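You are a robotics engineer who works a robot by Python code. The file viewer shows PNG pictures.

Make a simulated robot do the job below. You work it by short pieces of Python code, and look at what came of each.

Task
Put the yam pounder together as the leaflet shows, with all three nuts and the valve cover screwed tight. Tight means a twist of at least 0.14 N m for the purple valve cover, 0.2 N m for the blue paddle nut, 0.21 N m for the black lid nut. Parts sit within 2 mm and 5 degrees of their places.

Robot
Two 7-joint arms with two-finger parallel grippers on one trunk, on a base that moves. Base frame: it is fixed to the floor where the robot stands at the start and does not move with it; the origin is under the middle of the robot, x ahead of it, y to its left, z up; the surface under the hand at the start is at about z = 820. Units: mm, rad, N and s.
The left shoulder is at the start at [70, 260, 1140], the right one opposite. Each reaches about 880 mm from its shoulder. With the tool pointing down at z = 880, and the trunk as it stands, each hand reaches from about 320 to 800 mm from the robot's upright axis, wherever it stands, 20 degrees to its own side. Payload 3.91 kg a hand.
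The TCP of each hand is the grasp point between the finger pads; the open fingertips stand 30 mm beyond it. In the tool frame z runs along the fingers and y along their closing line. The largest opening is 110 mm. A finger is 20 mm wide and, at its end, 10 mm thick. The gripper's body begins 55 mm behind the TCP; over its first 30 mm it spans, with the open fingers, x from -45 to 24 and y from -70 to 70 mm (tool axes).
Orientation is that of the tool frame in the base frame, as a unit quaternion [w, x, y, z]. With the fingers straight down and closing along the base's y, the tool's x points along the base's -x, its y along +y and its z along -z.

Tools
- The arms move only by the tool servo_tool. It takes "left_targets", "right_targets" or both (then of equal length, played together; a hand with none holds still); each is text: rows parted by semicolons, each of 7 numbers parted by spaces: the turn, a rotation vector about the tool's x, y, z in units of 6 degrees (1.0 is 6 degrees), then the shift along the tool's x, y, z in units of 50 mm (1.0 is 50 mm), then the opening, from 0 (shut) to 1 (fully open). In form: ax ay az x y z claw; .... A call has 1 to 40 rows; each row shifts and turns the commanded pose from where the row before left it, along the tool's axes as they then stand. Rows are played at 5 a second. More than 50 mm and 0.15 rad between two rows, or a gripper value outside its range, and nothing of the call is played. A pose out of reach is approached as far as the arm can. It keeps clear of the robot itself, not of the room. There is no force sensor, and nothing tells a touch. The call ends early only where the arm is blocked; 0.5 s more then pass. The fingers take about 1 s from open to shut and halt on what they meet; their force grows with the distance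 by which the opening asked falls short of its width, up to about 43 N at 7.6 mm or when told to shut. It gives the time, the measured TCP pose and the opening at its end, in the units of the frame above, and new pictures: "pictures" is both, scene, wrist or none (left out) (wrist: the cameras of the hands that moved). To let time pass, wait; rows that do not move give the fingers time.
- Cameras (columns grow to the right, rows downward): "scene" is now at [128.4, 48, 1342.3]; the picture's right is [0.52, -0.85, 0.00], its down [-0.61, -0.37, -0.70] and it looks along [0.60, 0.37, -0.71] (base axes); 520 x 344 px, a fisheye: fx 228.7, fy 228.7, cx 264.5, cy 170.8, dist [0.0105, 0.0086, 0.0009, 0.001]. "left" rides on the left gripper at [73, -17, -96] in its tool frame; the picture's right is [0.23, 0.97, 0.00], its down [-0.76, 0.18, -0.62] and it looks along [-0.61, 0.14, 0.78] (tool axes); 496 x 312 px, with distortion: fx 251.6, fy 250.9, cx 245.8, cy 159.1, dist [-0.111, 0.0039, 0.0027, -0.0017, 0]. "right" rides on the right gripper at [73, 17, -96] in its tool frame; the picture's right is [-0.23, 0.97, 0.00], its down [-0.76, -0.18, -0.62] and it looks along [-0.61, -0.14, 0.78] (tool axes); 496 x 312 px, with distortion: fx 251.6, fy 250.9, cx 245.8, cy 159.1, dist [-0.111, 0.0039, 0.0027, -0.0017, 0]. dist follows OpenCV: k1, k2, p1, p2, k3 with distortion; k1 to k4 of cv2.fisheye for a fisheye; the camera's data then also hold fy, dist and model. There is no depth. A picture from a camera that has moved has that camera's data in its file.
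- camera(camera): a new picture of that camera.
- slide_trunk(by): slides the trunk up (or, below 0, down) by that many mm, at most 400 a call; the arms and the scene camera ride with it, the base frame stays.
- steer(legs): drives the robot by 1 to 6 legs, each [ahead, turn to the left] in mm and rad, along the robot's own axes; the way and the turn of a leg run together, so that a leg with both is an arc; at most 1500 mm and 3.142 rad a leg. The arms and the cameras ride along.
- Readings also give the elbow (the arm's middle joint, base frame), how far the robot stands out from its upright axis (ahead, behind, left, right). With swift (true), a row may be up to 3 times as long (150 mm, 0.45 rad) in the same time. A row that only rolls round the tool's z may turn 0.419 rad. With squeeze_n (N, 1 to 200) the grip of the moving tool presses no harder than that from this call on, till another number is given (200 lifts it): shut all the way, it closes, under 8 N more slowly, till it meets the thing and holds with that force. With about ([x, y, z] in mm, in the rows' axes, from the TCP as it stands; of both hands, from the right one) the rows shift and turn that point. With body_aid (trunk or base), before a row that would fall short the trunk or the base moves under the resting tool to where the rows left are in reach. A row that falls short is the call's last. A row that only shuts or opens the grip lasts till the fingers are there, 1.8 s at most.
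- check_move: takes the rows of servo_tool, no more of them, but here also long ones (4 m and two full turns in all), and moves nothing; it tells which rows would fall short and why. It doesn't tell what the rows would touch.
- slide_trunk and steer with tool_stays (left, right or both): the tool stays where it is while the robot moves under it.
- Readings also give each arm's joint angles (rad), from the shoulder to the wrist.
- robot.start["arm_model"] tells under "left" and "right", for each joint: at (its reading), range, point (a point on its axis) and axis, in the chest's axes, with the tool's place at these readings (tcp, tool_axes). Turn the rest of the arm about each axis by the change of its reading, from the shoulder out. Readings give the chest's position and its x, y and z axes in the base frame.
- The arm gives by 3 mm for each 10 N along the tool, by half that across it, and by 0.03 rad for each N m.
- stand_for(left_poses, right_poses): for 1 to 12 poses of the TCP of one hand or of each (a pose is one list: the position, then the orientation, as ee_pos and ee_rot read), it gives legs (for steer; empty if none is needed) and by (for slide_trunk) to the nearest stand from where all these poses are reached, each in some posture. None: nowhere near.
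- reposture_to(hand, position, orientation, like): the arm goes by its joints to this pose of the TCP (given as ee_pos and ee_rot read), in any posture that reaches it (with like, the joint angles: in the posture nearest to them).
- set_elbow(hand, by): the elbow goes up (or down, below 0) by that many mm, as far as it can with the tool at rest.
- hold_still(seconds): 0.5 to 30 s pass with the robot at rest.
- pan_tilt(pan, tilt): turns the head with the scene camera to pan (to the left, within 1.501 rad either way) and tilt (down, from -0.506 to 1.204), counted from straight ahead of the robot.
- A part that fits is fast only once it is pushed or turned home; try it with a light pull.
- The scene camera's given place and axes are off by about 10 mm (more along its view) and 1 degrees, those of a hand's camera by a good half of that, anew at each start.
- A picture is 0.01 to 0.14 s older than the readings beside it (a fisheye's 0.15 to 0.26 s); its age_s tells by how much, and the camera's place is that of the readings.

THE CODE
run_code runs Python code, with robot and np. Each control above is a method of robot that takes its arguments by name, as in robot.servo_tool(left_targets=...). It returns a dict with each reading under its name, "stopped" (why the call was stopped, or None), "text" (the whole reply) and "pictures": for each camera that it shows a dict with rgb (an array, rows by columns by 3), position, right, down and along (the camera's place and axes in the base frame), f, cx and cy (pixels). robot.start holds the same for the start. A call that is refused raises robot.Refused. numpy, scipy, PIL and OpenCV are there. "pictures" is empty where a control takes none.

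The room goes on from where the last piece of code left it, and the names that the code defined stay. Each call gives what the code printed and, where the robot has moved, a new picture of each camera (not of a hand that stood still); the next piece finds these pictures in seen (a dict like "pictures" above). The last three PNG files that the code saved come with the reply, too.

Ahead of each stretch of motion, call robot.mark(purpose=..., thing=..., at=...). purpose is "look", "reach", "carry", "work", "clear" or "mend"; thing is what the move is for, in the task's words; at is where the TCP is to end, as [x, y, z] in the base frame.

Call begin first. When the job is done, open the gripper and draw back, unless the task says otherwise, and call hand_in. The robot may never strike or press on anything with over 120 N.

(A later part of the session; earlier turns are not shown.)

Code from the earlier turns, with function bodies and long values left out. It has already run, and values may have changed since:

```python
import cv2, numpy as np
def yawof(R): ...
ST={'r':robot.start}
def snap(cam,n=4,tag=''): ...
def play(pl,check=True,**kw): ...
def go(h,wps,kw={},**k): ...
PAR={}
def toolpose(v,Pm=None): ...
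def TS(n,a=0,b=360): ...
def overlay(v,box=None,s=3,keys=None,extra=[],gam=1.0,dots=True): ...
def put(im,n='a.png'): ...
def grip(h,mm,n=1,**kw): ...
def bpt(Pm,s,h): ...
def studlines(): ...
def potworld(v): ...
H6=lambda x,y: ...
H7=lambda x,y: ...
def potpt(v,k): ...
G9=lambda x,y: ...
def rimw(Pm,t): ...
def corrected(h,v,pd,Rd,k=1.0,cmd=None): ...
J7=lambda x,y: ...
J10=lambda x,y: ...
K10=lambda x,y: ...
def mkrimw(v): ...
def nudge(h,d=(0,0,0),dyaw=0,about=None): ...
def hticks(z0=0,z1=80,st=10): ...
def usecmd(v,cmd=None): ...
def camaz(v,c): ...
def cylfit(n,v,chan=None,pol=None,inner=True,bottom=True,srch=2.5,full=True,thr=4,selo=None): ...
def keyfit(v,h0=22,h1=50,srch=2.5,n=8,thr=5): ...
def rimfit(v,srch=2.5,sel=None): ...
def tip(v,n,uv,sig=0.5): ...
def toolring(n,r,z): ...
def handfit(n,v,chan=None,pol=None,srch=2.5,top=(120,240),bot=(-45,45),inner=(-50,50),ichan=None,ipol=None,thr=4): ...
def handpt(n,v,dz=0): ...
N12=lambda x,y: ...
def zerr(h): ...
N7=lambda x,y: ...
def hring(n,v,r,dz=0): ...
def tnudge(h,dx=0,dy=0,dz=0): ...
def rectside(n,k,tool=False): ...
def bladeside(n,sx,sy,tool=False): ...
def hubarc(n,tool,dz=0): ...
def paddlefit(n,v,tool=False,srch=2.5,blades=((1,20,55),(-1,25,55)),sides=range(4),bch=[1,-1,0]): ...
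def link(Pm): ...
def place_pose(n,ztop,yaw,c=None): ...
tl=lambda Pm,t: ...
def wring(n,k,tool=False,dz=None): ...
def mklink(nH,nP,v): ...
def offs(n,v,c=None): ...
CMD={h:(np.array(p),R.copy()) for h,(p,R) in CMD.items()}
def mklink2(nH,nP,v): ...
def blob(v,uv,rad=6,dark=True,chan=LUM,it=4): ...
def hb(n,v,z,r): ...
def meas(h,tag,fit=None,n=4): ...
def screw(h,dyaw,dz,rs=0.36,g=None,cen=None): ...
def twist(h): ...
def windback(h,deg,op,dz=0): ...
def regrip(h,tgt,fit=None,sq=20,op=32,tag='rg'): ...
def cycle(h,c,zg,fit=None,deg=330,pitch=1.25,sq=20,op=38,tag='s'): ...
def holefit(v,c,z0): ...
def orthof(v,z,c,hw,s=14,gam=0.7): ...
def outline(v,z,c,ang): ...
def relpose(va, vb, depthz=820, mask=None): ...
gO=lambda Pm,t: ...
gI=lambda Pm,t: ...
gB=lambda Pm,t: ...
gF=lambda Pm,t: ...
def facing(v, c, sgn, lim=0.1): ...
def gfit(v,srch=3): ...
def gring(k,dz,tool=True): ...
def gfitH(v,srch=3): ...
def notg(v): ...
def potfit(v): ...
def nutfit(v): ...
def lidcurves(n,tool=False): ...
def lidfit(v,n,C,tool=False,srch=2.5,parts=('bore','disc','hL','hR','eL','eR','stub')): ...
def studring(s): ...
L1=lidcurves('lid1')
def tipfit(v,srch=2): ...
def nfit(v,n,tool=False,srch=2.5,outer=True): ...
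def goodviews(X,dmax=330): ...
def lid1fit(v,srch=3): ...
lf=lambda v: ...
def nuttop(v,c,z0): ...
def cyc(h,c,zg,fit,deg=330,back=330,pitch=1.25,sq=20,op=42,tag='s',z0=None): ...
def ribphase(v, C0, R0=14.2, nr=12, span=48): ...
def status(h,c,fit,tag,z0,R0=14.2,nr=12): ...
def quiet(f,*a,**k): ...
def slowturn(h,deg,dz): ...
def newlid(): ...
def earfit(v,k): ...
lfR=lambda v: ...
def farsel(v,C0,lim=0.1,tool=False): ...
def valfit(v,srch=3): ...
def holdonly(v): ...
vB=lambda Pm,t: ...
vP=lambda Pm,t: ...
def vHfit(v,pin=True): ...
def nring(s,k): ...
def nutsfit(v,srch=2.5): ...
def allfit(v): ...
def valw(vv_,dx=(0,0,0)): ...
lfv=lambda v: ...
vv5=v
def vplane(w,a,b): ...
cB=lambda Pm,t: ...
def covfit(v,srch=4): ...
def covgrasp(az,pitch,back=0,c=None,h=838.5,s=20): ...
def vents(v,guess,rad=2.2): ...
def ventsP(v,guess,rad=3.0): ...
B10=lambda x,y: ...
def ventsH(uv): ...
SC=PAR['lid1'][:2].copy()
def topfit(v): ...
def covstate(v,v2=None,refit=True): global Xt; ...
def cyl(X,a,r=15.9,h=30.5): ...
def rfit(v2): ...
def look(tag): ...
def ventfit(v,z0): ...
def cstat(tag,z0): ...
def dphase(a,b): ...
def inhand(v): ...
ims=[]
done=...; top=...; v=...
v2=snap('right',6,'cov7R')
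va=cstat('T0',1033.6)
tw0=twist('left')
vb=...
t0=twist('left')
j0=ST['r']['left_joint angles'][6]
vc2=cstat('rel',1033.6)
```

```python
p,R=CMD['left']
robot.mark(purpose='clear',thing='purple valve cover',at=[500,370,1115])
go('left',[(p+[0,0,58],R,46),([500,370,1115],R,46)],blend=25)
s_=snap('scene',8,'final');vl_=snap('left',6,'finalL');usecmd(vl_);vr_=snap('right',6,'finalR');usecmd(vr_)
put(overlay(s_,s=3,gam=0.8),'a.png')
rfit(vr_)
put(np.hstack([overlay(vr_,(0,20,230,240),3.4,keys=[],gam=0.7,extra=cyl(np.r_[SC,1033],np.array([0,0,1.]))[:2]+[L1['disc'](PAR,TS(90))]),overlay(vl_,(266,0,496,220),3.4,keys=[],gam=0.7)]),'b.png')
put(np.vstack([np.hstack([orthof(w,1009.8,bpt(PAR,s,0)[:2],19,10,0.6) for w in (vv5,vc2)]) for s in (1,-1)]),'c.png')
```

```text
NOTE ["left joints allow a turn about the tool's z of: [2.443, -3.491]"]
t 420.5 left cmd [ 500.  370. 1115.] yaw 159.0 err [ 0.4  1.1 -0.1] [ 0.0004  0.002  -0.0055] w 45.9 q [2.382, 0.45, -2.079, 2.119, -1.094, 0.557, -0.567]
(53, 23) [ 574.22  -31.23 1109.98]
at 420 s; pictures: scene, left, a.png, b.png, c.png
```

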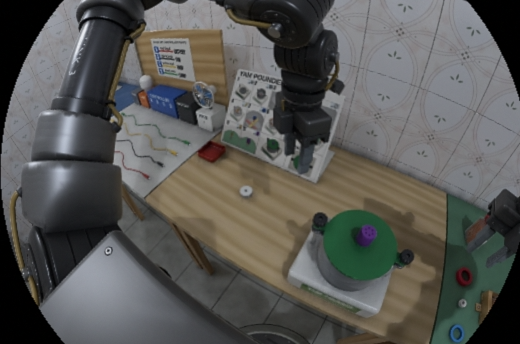

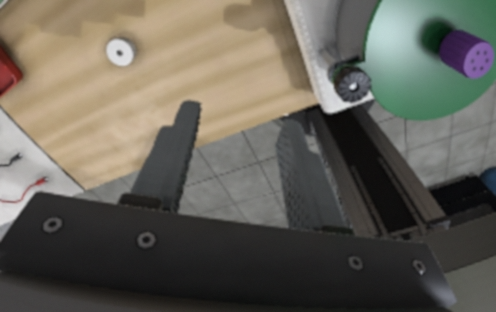

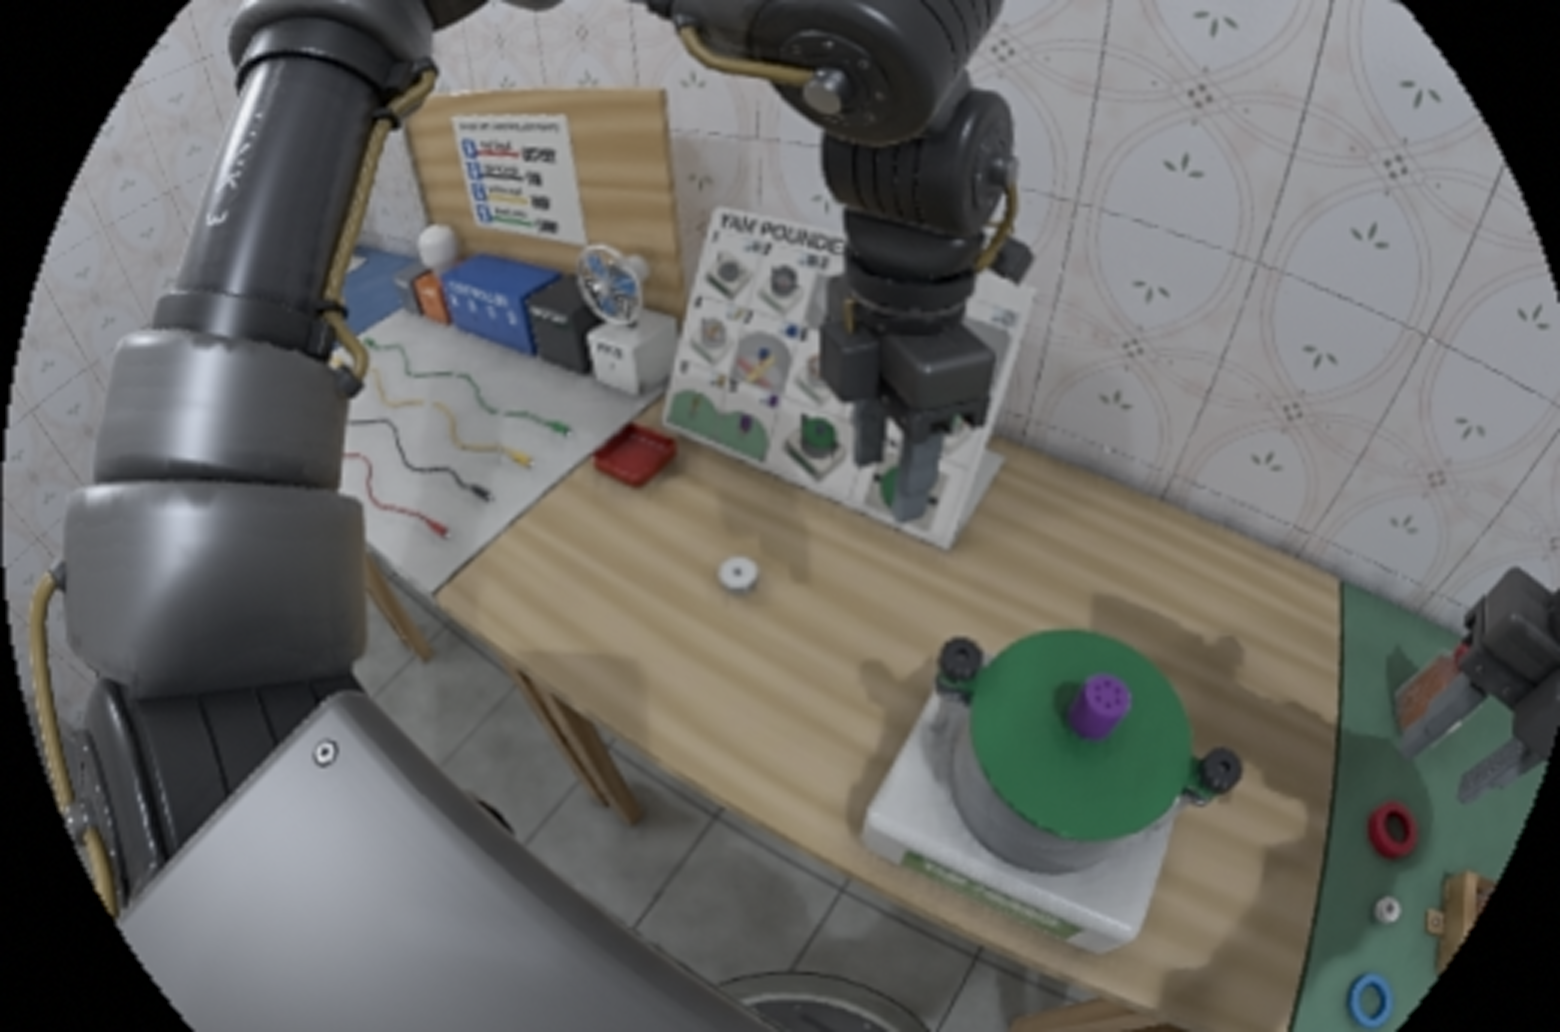

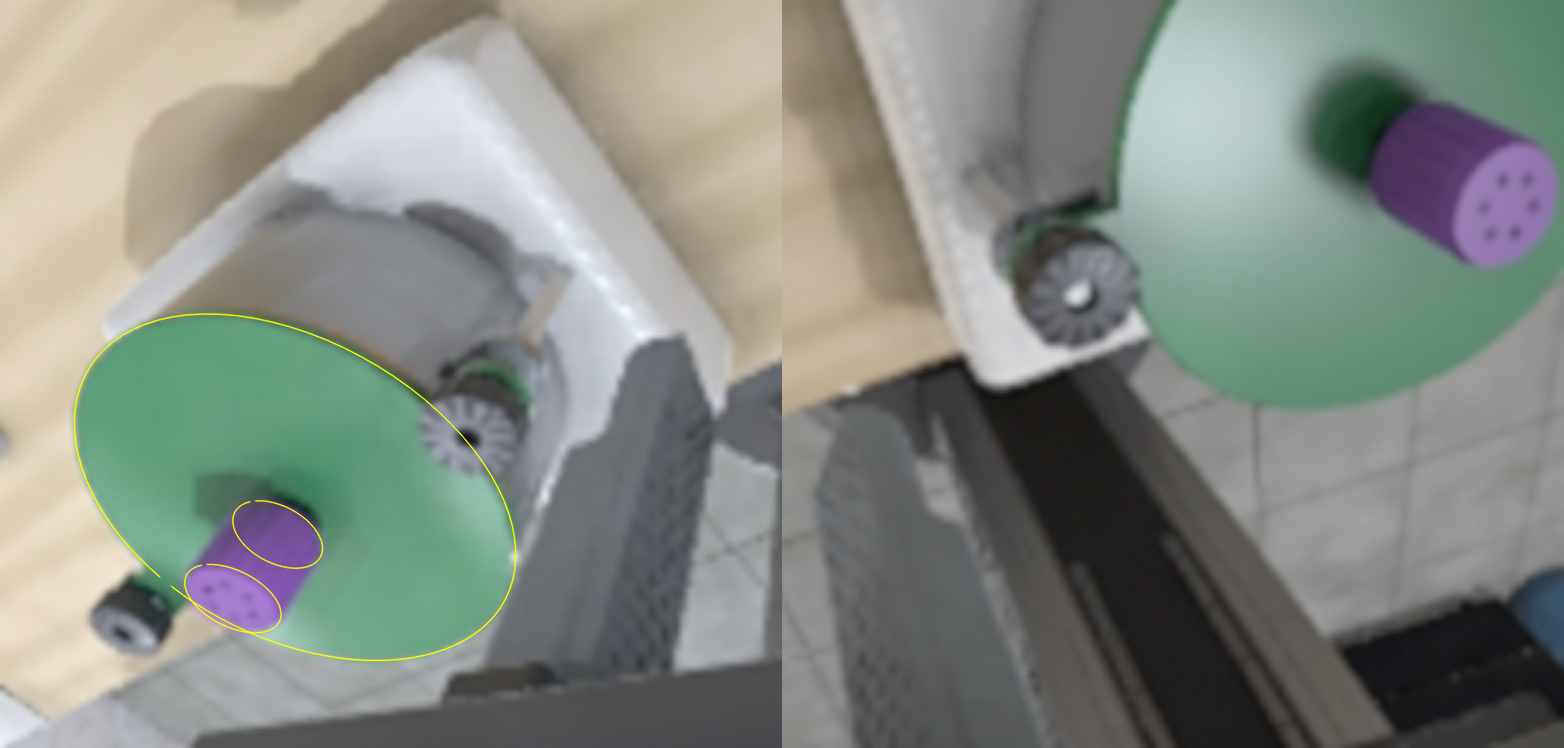

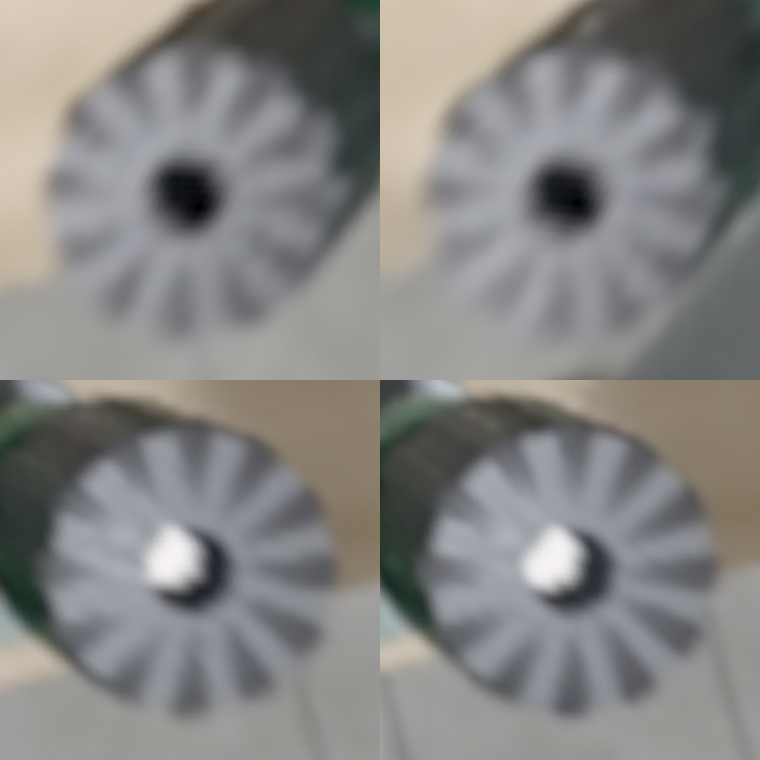

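Request:
hand_in()

```text
Handed in.
```

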